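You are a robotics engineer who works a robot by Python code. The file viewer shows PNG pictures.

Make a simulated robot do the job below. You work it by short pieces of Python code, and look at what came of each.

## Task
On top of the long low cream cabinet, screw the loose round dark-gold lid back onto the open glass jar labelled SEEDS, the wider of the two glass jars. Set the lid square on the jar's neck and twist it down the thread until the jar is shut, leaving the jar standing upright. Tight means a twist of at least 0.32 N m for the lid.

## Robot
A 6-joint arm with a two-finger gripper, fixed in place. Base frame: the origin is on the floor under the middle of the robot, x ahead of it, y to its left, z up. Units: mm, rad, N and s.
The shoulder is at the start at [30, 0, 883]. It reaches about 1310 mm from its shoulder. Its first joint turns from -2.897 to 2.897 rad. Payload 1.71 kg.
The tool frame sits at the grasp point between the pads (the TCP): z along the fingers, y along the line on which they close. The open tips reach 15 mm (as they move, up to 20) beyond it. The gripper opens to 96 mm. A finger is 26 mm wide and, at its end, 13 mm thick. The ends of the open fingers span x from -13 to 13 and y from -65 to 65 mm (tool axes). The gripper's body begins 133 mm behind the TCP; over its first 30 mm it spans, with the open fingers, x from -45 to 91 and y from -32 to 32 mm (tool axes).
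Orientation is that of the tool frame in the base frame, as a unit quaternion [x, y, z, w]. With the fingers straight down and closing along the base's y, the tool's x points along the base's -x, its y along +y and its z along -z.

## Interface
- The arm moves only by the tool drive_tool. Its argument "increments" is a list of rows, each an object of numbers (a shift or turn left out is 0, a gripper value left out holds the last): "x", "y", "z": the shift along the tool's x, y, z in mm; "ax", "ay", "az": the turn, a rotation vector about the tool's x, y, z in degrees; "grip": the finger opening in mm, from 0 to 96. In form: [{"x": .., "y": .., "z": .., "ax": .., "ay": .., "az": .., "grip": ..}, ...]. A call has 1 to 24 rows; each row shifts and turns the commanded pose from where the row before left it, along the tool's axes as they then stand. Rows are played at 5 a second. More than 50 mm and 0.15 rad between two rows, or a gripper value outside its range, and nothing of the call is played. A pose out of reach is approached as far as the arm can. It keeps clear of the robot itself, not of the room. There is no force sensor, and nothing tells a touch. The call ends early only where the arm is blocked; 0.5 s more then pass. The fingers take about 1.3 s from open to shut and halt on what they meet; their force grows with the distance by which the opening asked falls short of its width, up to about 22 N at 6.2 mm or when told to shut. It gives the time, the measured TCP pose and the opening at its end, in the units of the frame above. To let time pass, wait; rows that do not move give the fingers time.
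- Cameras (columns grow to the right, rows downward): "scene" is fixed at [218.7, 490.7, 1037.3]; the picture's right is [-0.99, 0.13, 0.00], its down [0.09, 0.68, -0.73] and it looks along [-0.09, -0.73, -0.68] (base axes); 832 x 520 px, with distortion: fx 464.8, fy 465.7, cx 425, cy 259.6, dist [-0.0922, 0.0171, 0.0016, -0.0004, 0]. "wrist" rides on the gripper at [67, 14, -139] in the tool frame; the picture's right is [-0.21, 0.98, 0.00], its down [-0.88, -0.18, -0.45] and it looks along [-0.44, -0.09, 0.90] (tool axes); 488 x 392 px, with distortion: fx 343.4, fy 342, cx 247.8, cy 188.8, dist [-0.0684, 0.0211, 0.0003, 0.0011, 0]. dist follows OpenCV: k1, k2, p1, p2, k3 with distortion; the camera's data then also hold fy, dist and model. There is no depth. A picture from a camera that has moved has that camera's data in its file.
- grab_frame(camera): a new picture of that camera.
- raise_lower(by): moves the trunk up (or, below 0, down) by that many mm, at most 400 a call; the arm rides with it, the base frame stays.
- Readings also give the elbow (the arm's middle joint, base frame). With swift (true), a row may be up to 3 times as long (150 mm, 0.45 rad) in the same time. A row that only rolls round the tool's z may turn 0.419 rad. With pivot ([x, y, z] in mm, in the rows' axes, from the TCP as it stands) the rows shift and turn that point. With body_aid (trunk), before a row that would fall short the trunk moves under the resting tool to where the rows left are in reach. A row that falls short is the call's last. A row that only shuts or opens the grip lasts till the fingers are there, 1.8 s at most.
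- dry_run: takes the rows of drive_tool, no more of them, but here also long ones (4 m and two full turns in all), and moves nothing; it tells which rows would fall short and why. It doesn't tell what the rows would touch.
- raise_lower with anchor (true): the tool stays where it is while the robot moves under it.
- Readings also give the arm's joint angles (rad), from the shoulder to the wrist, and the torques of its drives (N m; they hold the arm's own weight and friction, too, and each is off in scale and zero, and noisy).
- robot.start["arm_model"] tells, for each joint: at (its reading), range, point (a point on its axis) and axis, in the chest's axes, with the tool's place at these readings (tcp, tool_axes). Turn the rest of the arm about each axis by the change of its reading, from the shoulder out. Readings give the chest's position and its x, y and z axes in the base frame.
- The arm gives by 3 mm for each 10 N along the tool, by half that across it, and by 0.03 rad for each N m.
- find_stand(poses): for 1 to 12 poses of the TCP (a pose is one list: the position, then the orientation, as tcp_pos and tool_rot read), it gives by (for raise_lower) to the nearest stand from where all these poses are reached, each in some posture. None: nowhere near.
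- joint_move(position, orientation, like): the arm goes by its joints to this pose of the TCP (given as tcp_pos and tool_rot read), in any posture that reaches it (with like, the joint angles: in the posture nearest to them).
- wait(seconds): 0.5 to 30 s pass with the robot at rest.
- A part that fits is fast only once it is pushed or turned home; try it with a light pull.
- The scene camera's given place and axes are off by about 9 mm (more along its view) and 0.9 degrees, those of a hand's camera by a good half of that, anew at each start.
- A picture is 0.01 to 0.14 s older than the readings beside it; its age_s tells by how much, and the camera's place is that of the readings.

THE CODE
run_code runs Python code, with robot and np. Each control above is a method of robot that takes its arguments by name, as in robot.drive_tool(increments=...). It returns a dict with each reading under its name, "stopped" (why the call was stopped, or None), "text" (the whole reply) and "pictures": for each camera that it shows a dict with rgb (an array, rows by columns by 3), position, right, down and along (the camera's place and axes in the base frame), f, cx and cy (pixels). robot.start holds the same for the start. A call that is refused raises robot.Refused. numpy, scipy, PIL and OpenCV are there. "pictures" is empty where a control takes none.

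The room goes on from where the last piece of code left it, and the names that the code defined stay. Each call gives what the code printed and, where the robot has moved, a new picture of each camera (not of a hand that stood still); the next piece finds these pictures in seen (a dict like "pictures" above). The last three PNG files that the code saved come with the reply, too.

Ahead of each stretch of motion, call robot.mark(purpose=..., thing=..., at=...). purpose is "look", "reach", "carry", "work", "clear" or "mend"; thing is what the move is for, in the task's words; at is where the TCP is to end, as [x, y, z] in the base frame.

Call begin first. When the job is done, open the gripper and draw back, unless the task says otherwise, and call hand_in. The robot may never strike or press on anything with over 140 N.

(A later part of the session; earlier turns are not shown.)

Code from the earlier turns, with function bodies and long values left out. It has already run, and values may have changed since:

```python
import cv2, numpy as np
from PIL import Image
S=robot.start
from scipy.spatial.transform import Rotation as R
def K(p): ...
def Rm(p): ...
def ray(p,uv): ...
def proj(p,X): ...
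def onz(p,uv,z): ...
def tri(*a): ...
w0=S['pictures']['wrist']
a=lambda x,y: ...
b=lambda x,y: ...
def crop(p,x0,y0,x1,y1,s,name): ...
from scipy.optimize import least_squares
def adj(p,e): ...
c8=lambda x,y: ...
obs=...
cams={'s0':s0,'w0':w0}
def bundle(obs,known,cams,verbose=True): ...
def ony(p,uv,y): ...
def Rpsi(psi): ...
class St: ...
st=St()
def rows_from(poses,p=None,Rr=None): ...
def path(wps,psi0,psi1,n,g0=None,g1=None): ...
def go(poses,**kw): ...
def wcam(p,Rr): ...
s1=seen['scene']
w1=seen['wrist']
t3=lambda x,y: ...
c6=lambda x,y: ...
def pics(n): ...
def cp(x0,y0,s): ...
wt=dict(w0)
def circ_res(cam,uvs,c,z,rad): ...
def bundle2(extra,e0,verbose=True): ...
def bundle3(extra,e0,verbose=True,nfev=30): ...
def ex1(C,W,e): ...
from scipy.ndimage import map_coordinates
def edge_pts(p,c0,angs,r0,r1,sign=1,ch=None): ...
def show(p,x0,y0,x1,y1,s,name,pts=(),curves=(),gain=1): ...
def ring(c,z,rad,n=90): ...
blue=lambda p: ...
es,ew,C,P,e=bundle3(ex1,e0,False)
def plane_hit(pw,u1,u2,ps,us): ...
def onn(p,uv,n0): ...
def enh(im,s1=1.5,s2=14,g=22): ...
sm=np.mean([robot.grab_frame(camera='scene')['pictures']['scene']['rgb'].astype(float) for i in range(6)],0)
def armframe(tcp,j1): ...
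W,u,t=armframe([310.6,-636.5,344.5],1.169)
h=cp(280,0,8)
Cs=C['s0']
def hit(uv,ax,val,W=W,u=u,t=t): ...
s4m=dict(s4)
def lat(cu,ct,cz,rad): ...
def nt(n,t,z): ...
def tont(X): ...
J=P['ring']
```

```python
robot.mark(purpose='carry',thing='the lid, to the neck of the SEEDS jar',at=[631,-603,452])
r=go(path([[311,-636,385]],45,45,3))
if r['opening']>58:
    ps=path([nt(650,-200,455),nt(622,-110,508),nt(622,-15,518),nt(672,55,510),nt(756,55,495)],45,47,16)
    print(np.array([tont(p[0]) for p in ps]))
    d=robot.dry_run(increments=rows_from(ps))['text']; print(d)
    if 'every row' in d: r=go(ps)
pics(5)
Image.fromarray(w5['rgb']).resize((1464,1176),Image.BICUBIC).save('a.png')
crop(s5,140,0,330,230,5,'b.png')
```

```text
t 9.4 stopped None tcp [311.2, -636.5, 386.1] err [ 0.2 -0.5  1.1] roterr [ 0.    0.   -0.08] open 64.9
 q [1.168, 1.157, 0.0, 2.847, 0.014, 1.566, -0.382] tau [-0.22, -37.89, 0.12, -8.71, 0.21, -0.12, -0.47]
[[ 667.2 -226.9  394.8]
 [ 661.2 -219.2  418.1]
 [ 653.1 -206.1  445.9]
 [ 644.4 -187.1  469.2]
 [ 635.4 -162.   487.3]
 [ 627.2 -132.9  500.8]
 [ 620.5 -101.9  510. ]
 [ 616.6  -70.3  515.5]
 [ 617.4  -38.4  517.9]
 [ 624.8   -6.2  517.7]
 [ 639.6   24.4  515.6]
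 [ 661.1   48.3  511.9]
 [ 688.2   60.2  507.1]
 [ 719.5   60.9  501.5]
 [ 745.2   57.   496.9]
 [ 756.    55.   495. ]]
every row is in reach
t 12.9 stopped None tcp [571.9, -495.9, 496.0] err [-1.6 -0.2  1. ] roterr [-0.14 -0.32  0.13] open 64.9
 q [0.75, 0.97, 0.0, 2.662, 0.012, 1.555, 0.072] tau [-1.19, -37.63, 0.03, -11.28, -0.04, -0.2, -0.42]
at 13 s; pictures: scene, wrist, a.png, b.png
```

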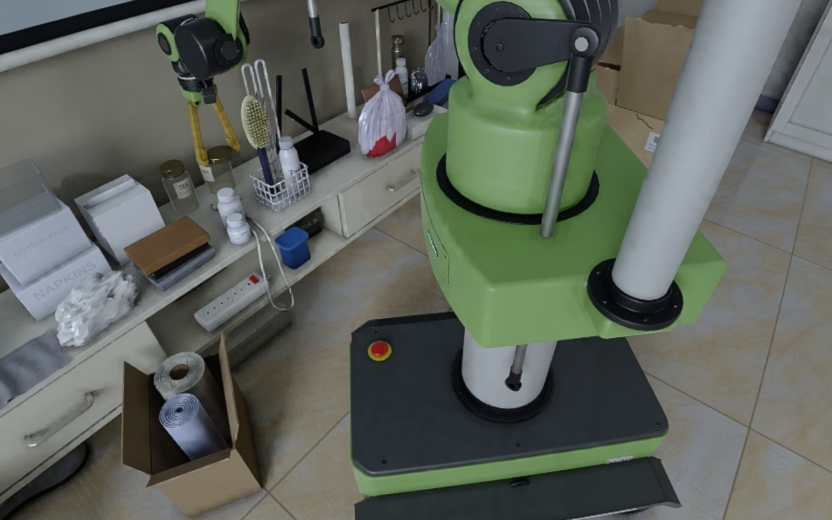

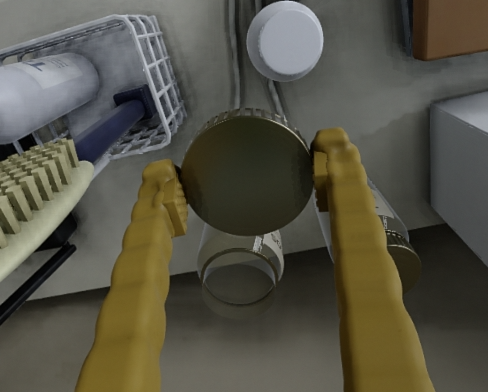

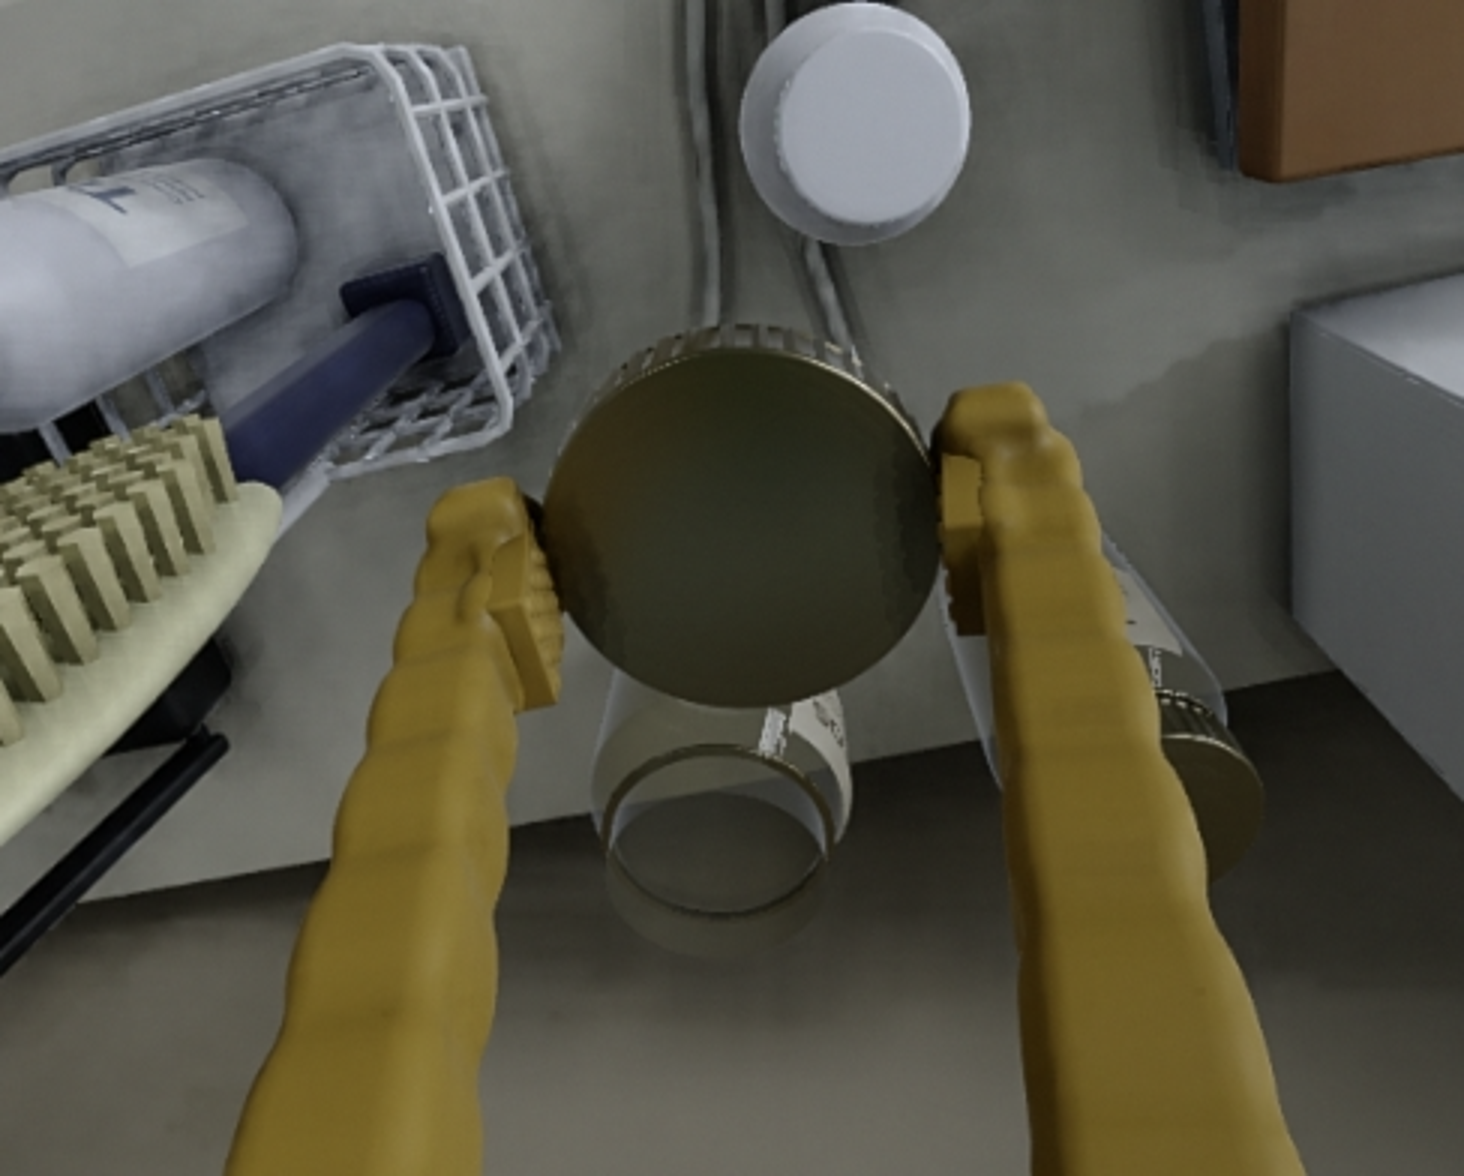

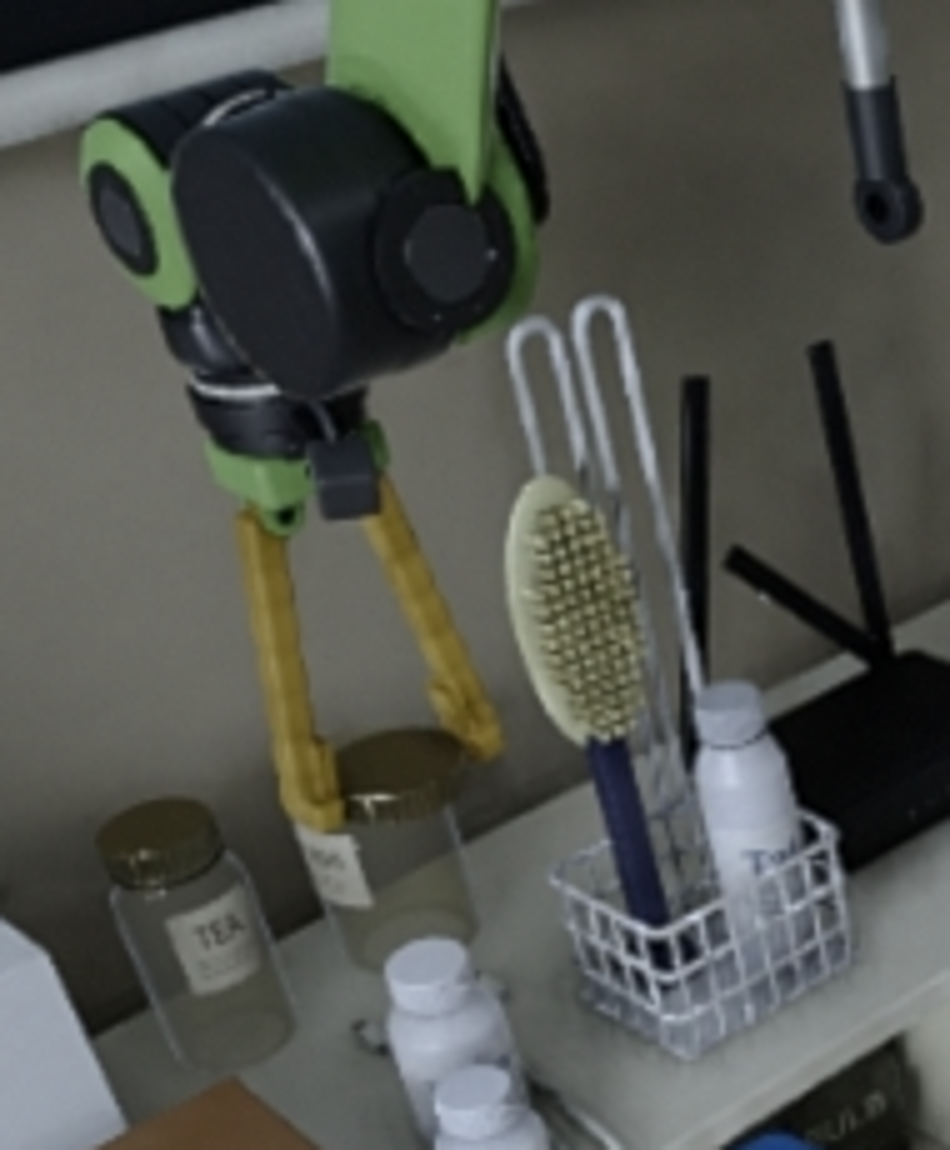

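```python
def avg(cam,n=6):
    ps=[robot.grab_frame(camera=cam)['pictures'][cam] for i in range(n)]
    q=dict(ps[0]); q['rgb']=np.mean([p['rgb'].astype(float) for p in ps],0); return q
def showf(p,x0,y0,x1,y1,s,name,pts=(),curves=(),lo=0,hi=255):
    im=np.clip((p['rgb'][y0:y1,x0:x1].astype(np.float32)-lo)/(hi-lo)*255,0,255)
    im=np.clip(cv2.resize(im,None,fx=s,fy=s,interpolation=cv2.INTER_CUBIC),0,255).astype(np.uint8).copy()
    T=lambda q:(int(round((q[0]-x0+.5)*s-.5)),int(round((q[1]-y0+.5)*s-.5)))
    for q in pts: cv2.circle(im,T(q),2,(255,0,0),-1)
    for k,cv in enumerate(curves):
        for q in cv: cv2.circle(im,T(q),1,[(0,255,0),(0,200,255),(255,0,255),(255,255,0)][k%4],-1)
    Image.fromarray(im).save(name)
w5a=avg('wrist'); 
showf(w5a,185,215,295,330,10,'a.png',lo=25,hi=125)
showf(s4m,190,138,242,200,18,'b.png',lo=30,hi=140)
showf(w0,30,235,100,305,14,'c.png',lo=25,hi=120)
```

```text
at 13 s; pictures: a.png, b.png, c.png
```

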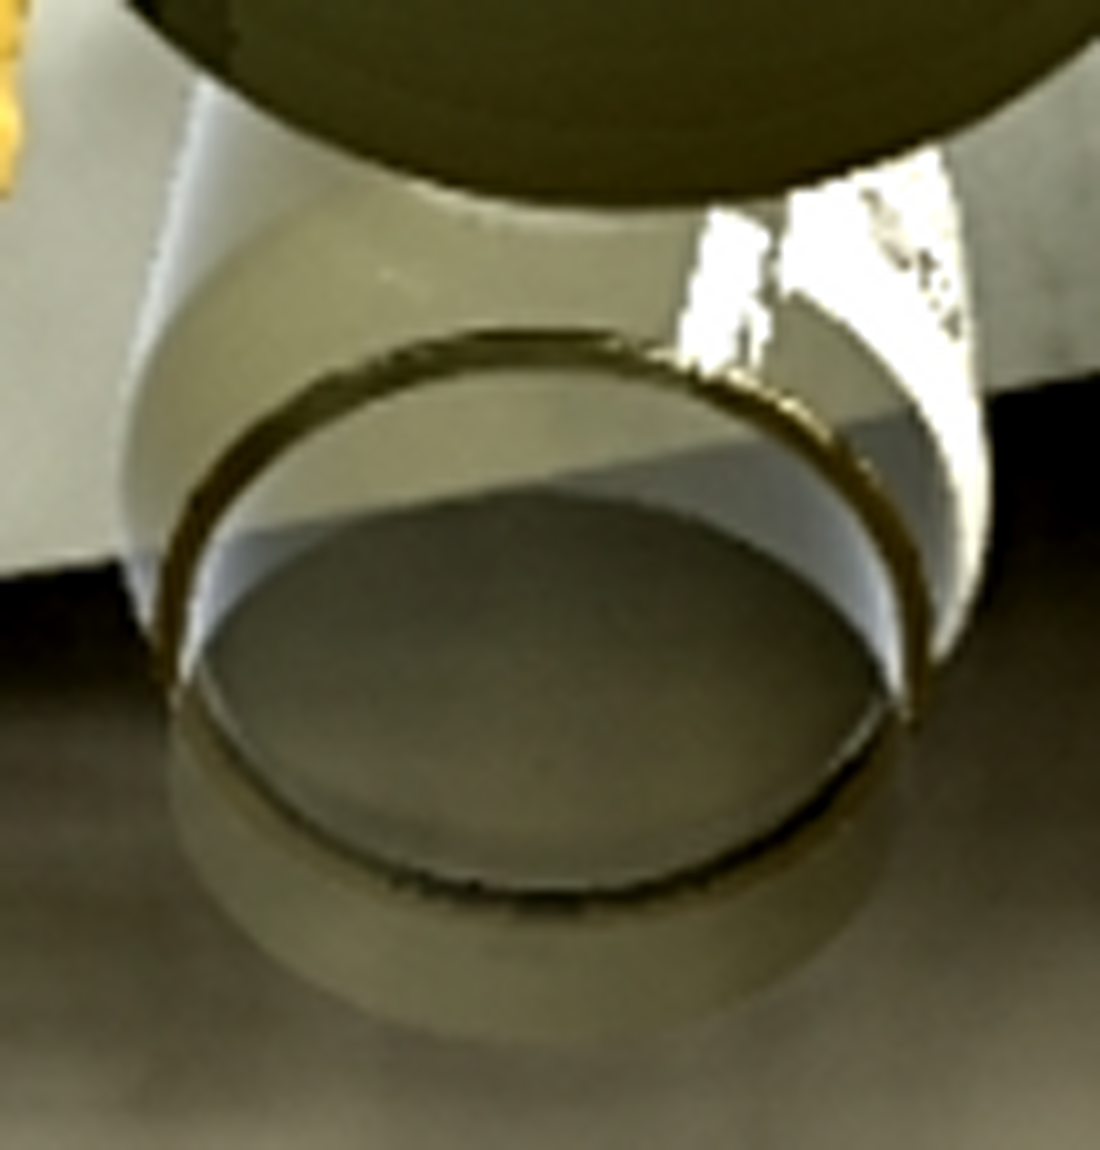

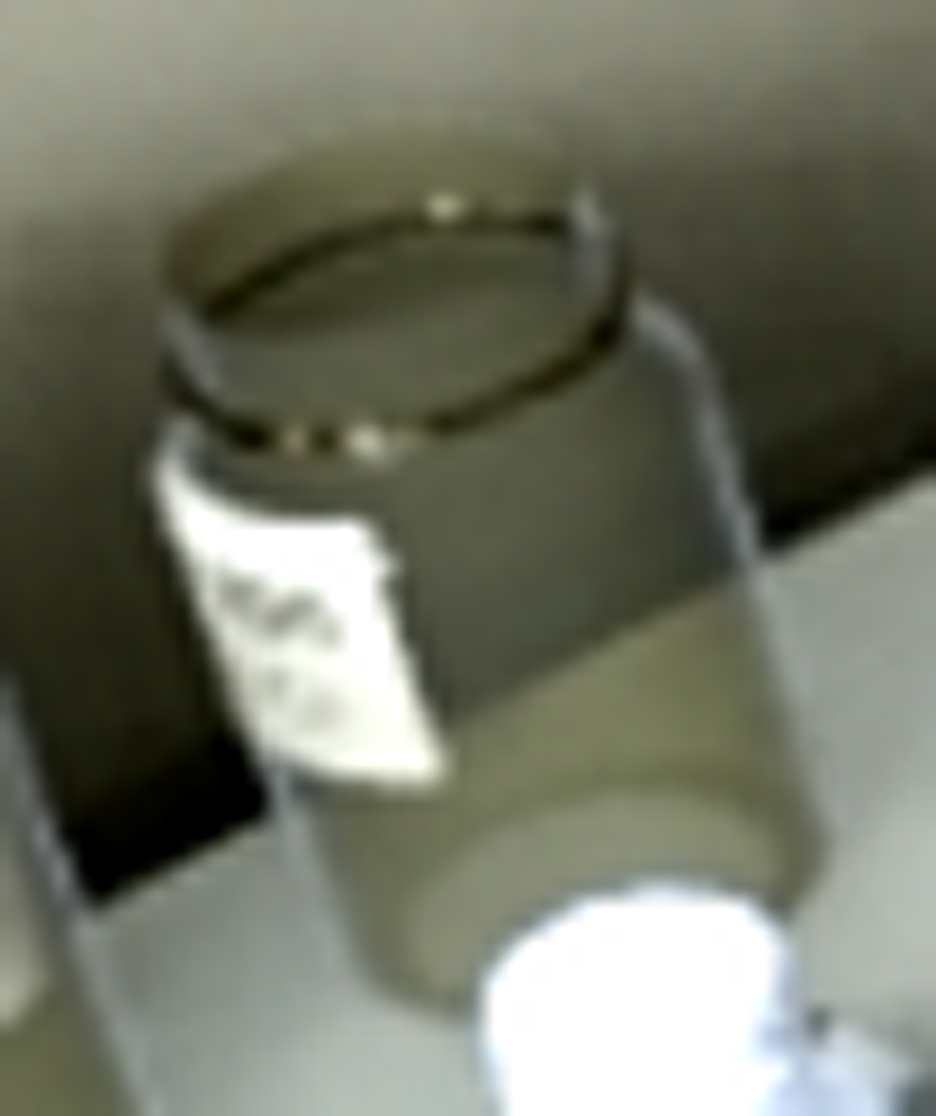

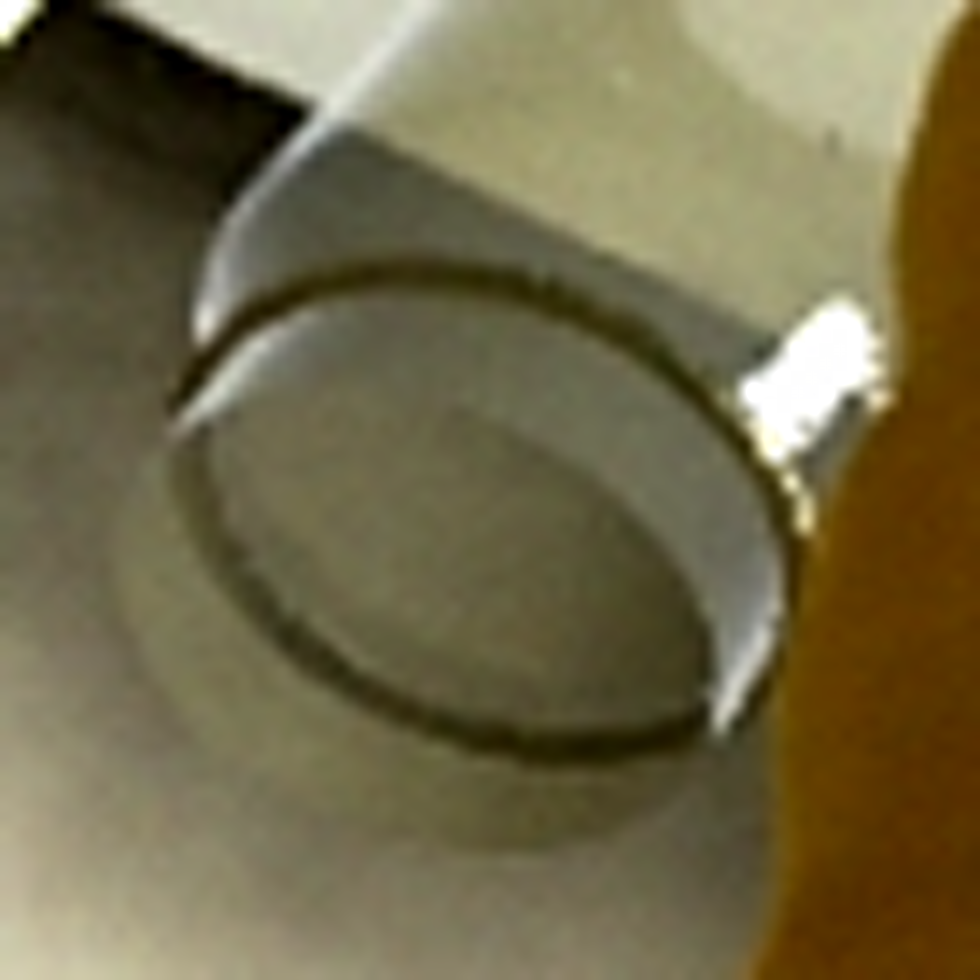

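```python
ja=cp(185,215,10); jb=cp(190,138,18); jc=cp(30,235,14)
jring={'w5':[ja(*p) for p in [(168,640),(180,555),(235,465),(330,392),(440,355),(540,346),(640,357),(750,398),(840,462),(900,555),(917,650),(840,778),(780,838),(680,886),(550,905),(420,886),(300,828)]],
 's0':[jb(*p) for p in [(250,285),(340,240),(420,222),(540,220),(612,318),(540,385),(450,422),(260,438),(185,395)]],
 'w0':[jc(*p) for p in [(195,380),(290,297),(420,273),(550,298),(680,380),(790,560),(680,728),(570,748),(440,724),(310,655),(220,545)]]}
jrim={'w5':[ja(*p) for p in [(168,790),(200,890),(300,985),(420,1035),(550,1050),(690,1025),(810,958),(890,860),(250,600),(330,540),(600,495),(720,535),(830,615)]],
 's0':[jb(*p) for p in [(165,250),(240,180),(330,140),(420,125),(520,143)]],
 'w0':[jc(*p) for p in [(112,560),(150,680),(260,785),(400,845),(520,852),(640,820),(560,450),(660,545)]]}
obs.pop('ring',None)
obs['boxw'].append(('w5',t3(1291,314)))
obs['capbig'].append(('w5',t3(873,126)))
obs['book1'].append(('w5',t3(1283,181)))
obs['basket2'].append(('w5',t3(503,428)))
back={'w5':[t3(*p) for p in [(100,899),(300,864),(550,820),(900,755),(1300,675)]],'w1':[t3(*p) for p in [(100,893),(650,908),(1030,912)]],'w0':[b(*p) for p in [(85,587),(460,767)]],'w2':[t3(*p) for p in [(900,1146),(1400,1083)]],'s0':[a(*p) for p in [(120,748),(420,592)]]}
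held_top=edge_pts(w5a,(247,174),np.arange(25,140,10),52,72,ch=blue(w5a))+[t3(*p) for p in [(870,383),(690,355)]]
held_s=[cp(140,0,5)(*p) for p in [(400,728),(440,733),(360,740),(380,797),(430,785)]]
Rt5=R.from_quat(st.log[-1]['tool_rot']); pt5=np.array(st.log[-1]['tcp_pos'])
def ex2(C,W,e):
    r=ex1(C,W,e); zb=e[3]; jx,jy,zr,rr,zm,rm,b0,hx,hy,hz=e[10:20]
    for c,u in jring.items(): r.append(circ_res(C[c],u,np.array([jx,jy]),zr,rr)/0.6)
    for c,u in jrim.items(): r.append(circ_res(C[c],u,np.array([jx,jy]),zm,rm)/0.9)
    for c,u in back.items():
        X=np.array([onz(C[c],uv,zb) for uv in u]); r.append(((X[:,0]-X[:,1])/2**.5-b0-e[9]*0.001*(X[:,0]+X[:,1]))/3.)
    r.append(circ_res(W,held_top,np.array([hx,hy]),hz,e[4])/0.5)
    r.append(np.array([hy/0.5,(hz-(344-e[2]))/0.7,(zb-326)/1.5]))
    return r
e00=np.r_[e[:10],631,-603,423,30,436,29,932,0,0,7]
es,ew,C,P,e=bundle3(ex2,e00,True,nfev=12)
J=e[10:12]
showf(w5a,170,100,330,330,5,'a.png',[],[proj(C['w5'],ring(J,e[12],e[13])),proj(C['w5'],ring(J,e[14],e[15])),proj(adj(wt,ew),ring(e[17:19],e[19],e[4])),proj(adj(wt,ew),ring(e[17:19],e[19]+e[2]-e[3],e[4]))],lo=15,hi=150)
```

```text
cost 64.3 es [ 1.2  1.1 14.8] [0.34 0.25 0.26] ew [-0.6 -0.3 -6.1] [ 0.77 -0.08  0.44] sd [0.5 1.3 1.5] [0.16 0.15 0.14]
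e [ 3.103e+02 -6.366e+02  3.384e+02  3.251e+02  3.230e+01  8.600e+00
  3.930e+01 -2.130e+01  6.187e+02 -2.200e+00  6.297e+02 -6.017e+02
  4.250e+02  3.020e+01  4.417e+02  2.890e+01  9.342e+02 -1.000e-01
  3.000e-01  5.000e+00] 
sd [0.8 1.2 1.3 1.2 0.2 0.3 0.7 2.4 1.6 2.7 1.3 1.9 2.  0.3 1.9 0.3 2.2 1.3
 0.3 1.4]
[0.3 0.3]
[0.3 0.2]
[-0.6 -0.2]
[ 1.  -0.3]
[-0.3  0.2 -0.3  0.1 -0.2 -0.2 -0.2 -0.4  0.2 -0.1 -0.3  0.3  0.6 -0.9
 -0.1]
[-0.8  0.4  0.4  0.4  0.7  0.4 -0.3  0.1  0.4]
[ 0.   0.3  0.1 -0.9 -0.3 -0.3]
[-0.8  0.1  0.4  0.3 -0.1 -0.1 -0.6 -0.1 -1.1  1.4  1.8  2.5 -1.4 -1.3
 -1.7]
[ 0.3 -0.6  0.2 -0.6]
[ 0.   0.4  0.7  0.1 -0.4]
[-0.3 -0.8 -0.9]
[-0.2 -0.2  0.4]
[-1.3 -1.  -0.7 -0. ]
[0.2 0.1 0. ]
[0.1 0.4 0.5 0.7]
[ 0.8  0.3 -0.2  0.1]
[ 0.7  0.3 -0.1  0.1 -0.1 -0.2 -0.1 -0.2  0.3  0.5  1.4 -1.5 -0.3  0.1
  0.1 -0.3 -0.9]
[ 0.   0.3  0.2  0.4 -0.   0.  -0.   0.2  0.5]
[ 0.7 -0.1 -0.1 -0.1 -1.1 -1.  -0.1  0.3  0.2  0.2 -0.5]
[-0.4  0.2  0.3  0.4  0.4  0.2 -0.2 -0.1 -0.7  0.   0.8  0.  -0.7]
[-0.3 -0.4 -0.1 -0.1 -0.7]
[-0.1  0.1  0.2  0.2 -0.2  0.   0.9  0.3]
[-0.6 -0.4 -0.1  0.2  0.3]
[-0.7 -0.4 -0. ]
[0.3 1.2]
[-0.7  0.5]
[ 0.7 -0.4]
[ 0.6  0.3  0.   0.1  0.3 -0.1 -0.2 -0.4 -0.5 -0.1 -0.3 -0.3 -2.2  1.1]
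[ 0.6 -0.8 -0.6]
at 13 s; pictures: a.png
```

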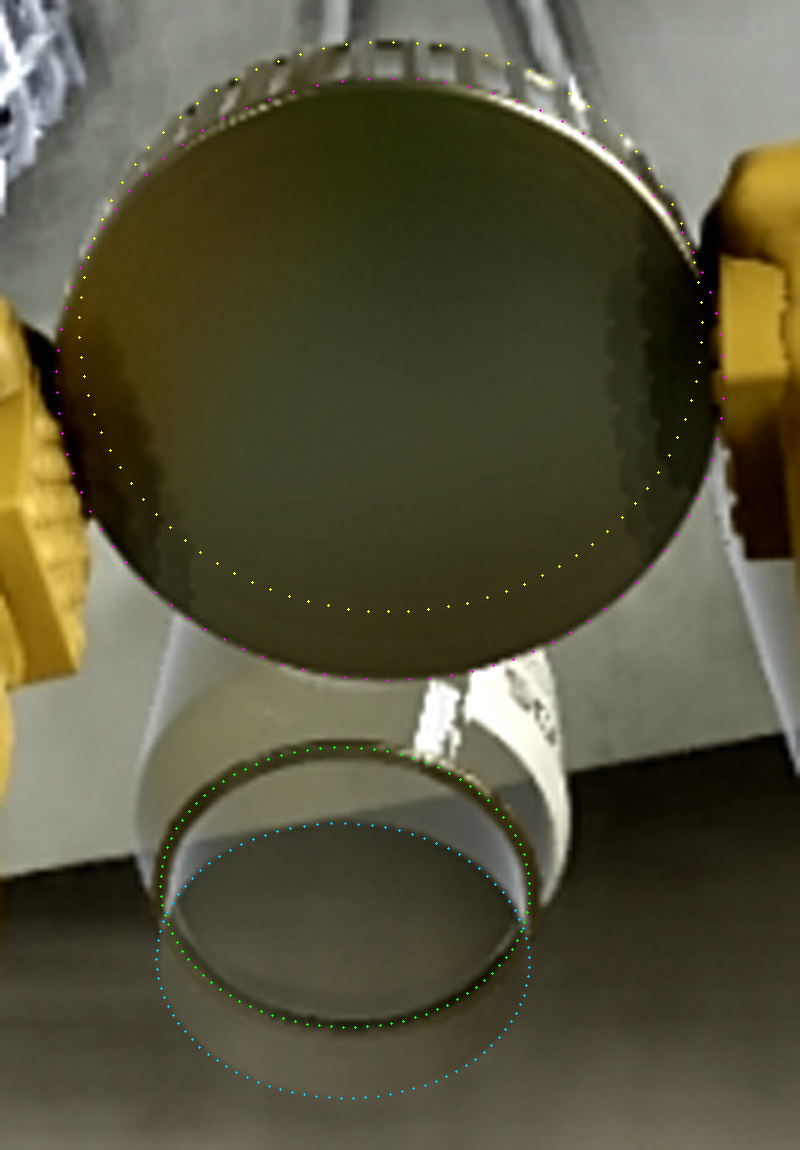

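```python
J=np.array([629.7,-601.7]); 
def hand_pts(p,Rr):
    g=np.array([[x,y,z] for x in (40,65,91) for y in (-12,10,32) for z in (-120,-150,-185)]+[[x,y,z] for x in (-45,30) for y in (-32,32) for z in (-133,-180)]+[[x,y,z] for x in (-13,13) for y in (-48,48) for z in (18,-40)])
    return np.array(p)+Rr.apply(g)
obst=np.array([[494,-574,z] for z in range(400,665,10)]+[[484,-580,662]]+[nt(n,t_,z) for n in (708,735) for t_,zs in ((-16,(500,530,560)),(-28,(590,)),(-41,(602,))) for z in zs])
def clr(poses):
    out=[]
    for p,Rr,g in poses:
        H=hand_pts(p,Rr); out.append((round(float(np.linalg.norm(H[:,None]-obst[None],axis=2).min())),round(float(((H[:,0]-H[:,1])/2**.5).max()))))
    return out
n=18
p0=st.p.copy(); p1=np.r_[J,467.5]
sm_=lambda x:(lambda y:y*y*(3-2*y))(np.clip(x,0,1))
v=np.minimum(1,np.minimum(np.arange(n)+0.6,n-0.4-np.arange(n))/2.5); s=np.cumsum(v)/v.sum()
ps=[]
for i in range(n):
    a_=sm_((i+1)/11); z_=sm_((i+1)/15)
    ps.append((np.r_[p0[:2]+(p1[:2]-p0[:2])*a_,p0[2]+(p1[2]-p0[2])*z_],Rpsi(47-122*s[i]),None))
print(clr(ps)); print(max(abs(r_['az']) for r_ in rows_from(ps)))
print(robot.dry_run(increments=rows_from(ps))['text'])
```

```text
[(25, 804), (29, 814), (42, 828), (36, 844), (23, 860), (24, 876), (26, 891), (34, 903), (36, 911), (48, 917), (60, 920), (72, 920), (84, 919), (90, 920), (89, 920), (89, 920), (90, 924), (90, 927)]
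7.7411
every row is in reach
at 13 s; pictures: scene, wrist
```

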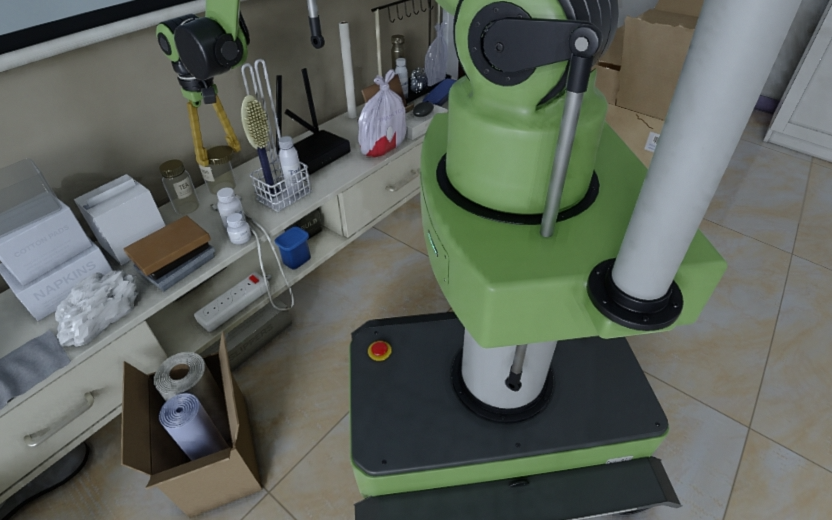

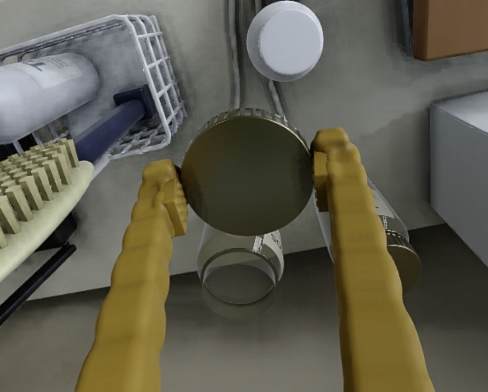

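```python
n=20
v=np.clip(np.minimum((np.arange(n)-1.5)/3.5,(n-0.3-np.arange(n))/2.0),0,1); s=np.cumsum(v)/v.sum()
ps=[]
for i in range(n):
    a_=sm_((i+1)/11); z_=sm_((i+1)/11)
    ps.append((np.r_[p0[:2]+(p1[:2]-p0[:2])*a_,p0[2]+(p1[2]-p0[2])*z_],Rpsi(47-122*s[i]),None))
print(clr(ps),max(abs(r_['az']) for r_ in rows_from(ps)))
r=go(ps)
w6=avg('wrist'); s6=avg('scene'); cams['w6']=w6
showf(w6,0,0,488,392,3,'a.png',lo=0,hi=200)
showf(s6,170,100,260,205,11,'b.png',lo=20,hi=160)
```

```text
[(25, 805), (26, 812), (33, 822), (46, 837), (46, 855), (28, 873), (26, 890), (34, 905), (39, 916), (42, 922), (42, 923), (47, 920), (56, 920), (67, 920), (80, 919), (90, 920), (89, 920), (89, 920), (90, 923), (90, 927)] 7.8782
t 17.2 stopped None tcp [630.1, -603.3, 468.4] err [ 0.4 -1.6  0.9] roterr [0.   0.   0.11] open 64.9
 q [0.798, 1.141, 0.0, 2.47, 0.01, 1.56, -2.105] tau [-0.9, -42.9, 0.01, -14.18, -0.08, -0.14, -0.21]
at 17 s; pictures: scene, wrist, a.png, b.png
```

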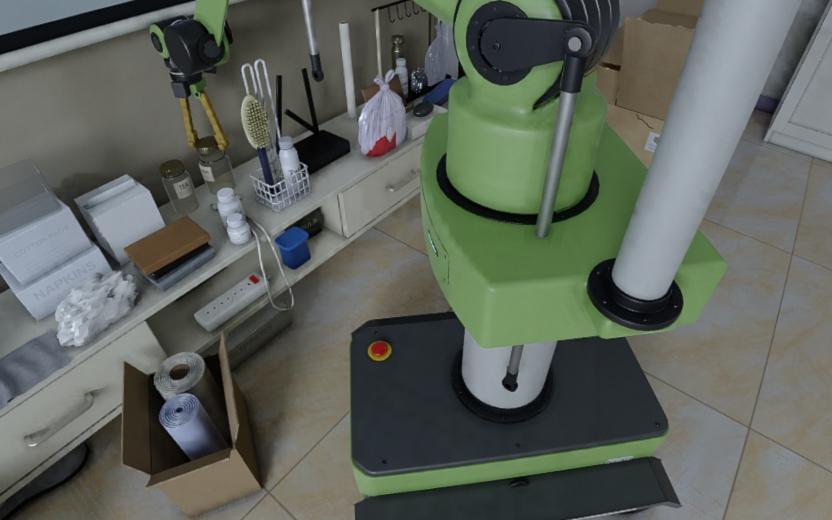

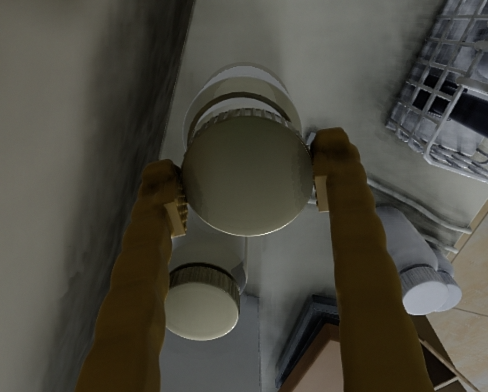

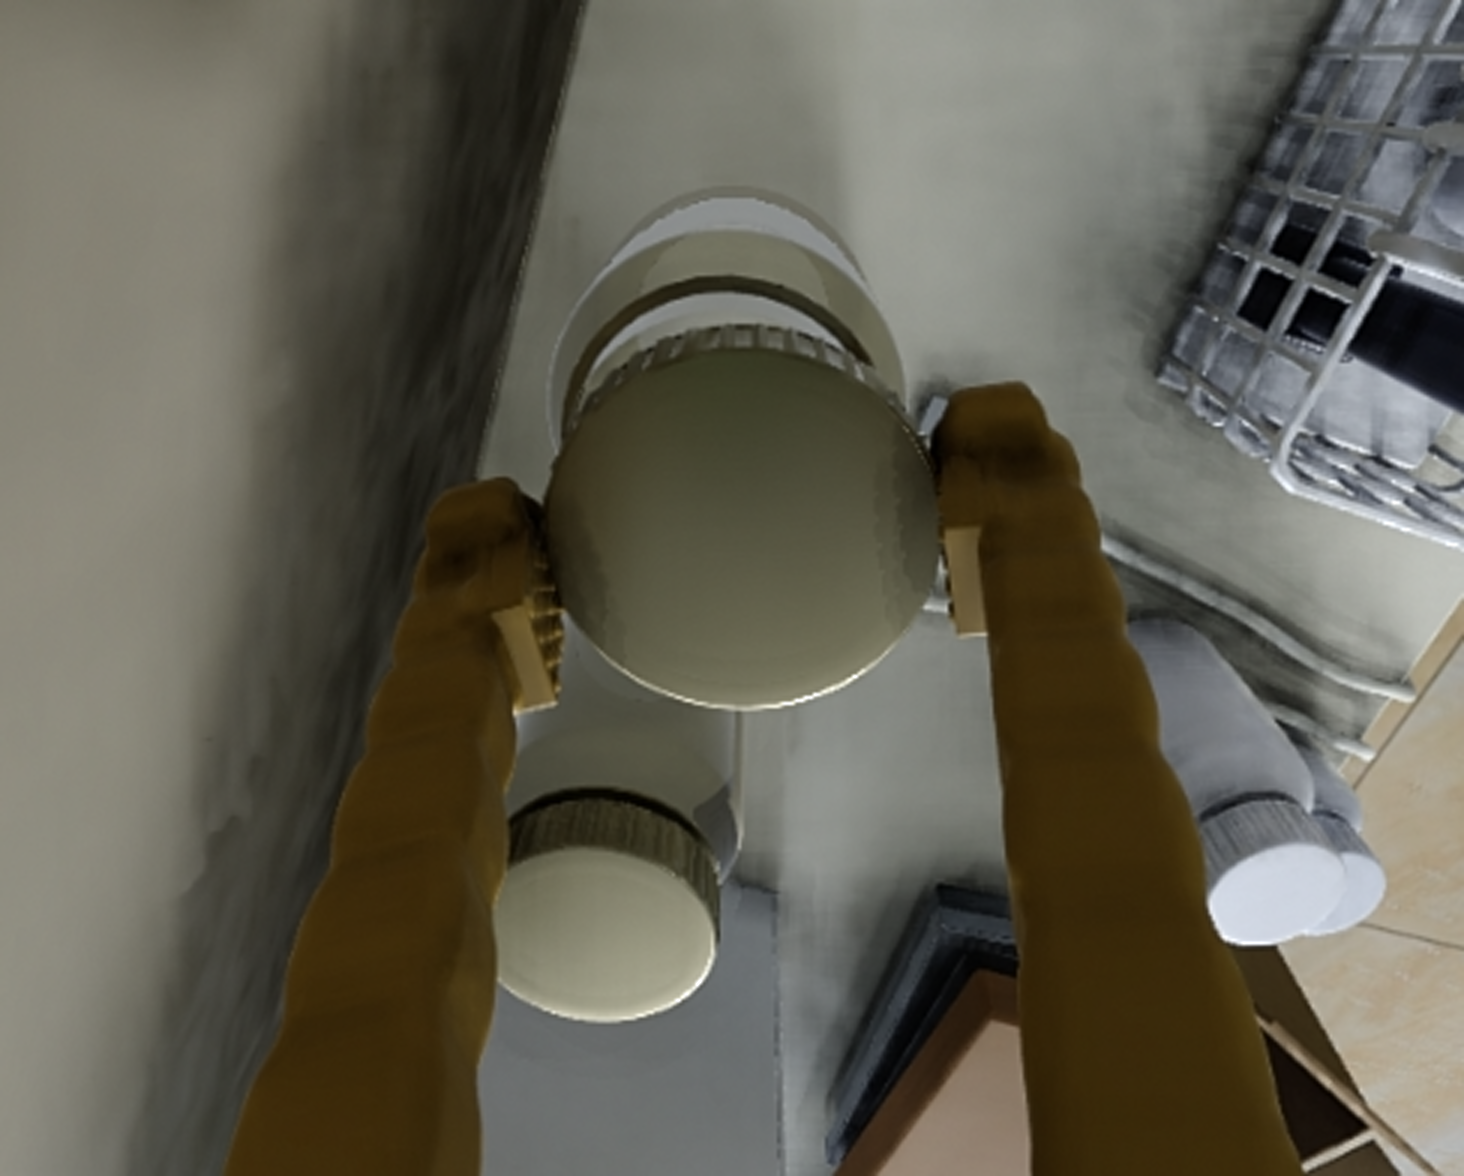

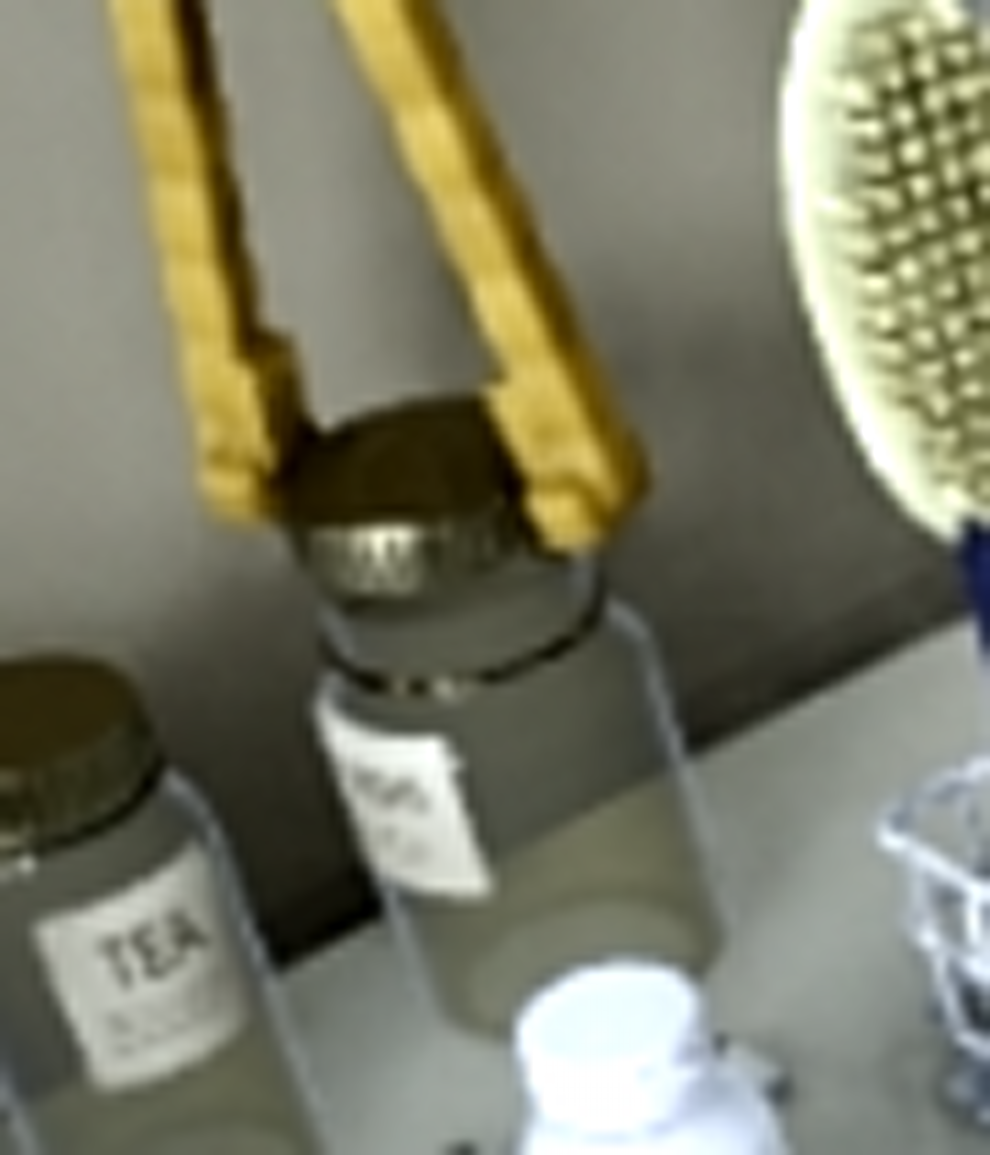

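```python
Wt=adj(wt,ew); held=e[17:20].copy()
def dark_line(p,c0,angs,r0,r1):
    g=p['rgb'].astype(float).mean(2); out=[]
    for t in np.radians(angs):
        rs=np.arange(r0,r1,0.1); u=c0[0]+rs*np.cos(t); v=c0[1]+rs*np.sin(t)
        pr=np.mean([map_coordinates(g,[v+k*np.cos(t),u-k*np.sin(t)],order=3) for k in (-.5,.5)],0)
        d=np.gradient(pr); i=d.argmin(); j=d.argmax(); m=(i+j)//2; out.append((u[m],v[m]))
    return out
rp=dark_line(w6,(242,146),np.arange(-155,-35,10),45.5,59)
pt6=np.array(r['tcp_pos']); Rt6=R.from_quat(r['tool_rot'])
for zr in (423,425,427):
    zt_=pt6[2]-zr
    s_=least_squares(lambda x:circ_res(Wt,rp,x,zt_,e[13]),[0.,0.],loss='soft_l1',f_scale=.4)
    print(zr,'ring in tool',s_.x.round(2),'base',(pt6+Rt6.apply([*s_.x,zt_])).round(1),s_.fun.round(1))
zt_=pt6[2]-425
s_=least_squares(lambda x:circ_res(Wt,rp,x,zt_,e[13]),[0.,0.],loss='soft_l1',f_scale=.4)
showf(w6,170,50,320,190,9,'a.png',rp,[proj(Wt,ring(s_.x,zt_,e[13])),proj(Wt,ring(held[:2],zt_,e[13])),proj(Wt,ring(held[:2],held[2]+13.3,e[4])),proj(Wt,ring(s_.x,pt6[2]-412,35.5))],lo=0,hi=180)
Cs=C['s0']
showf(s6,185,120,240,195,16,'b.png',[],[proj(Cs,ring(J,425,30.2)),proj(Cs,ring(pt6[:2],pt6[2]-5,32.3)),proj(Cs,ring(pt6[:2],pt6[2]-18.3,32.3))],lo=10,hi=140)
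```

```text
423 ring in tool [ 3.73 -2.78] base [ 631.8 -607.6  423. ] [-0.6  3.3  4.2 -0.3 -0.1 -0.   0.  -0.1 -0.1 -0.2 -0.1  3.8]
425 ring in tool [ 4.1  -2.64] base [ 631.6 -607.9  425. ] [-0.4  3.5  4.2 -0.3 -0.1 -0.1 -0.  -0.1 -0.1 -0.1 -0.1  4. ]
427 ring in tool [ 4.45 -2.47] base [ 631.3 -608.2  427. ] [-0.2  3.6  4.3 -0.3 -0.2 -0.1 -0.1 -0.1 -0.1 -0.1  0.1  4.2]
at 17 s; pictures: a.png, b.png
```

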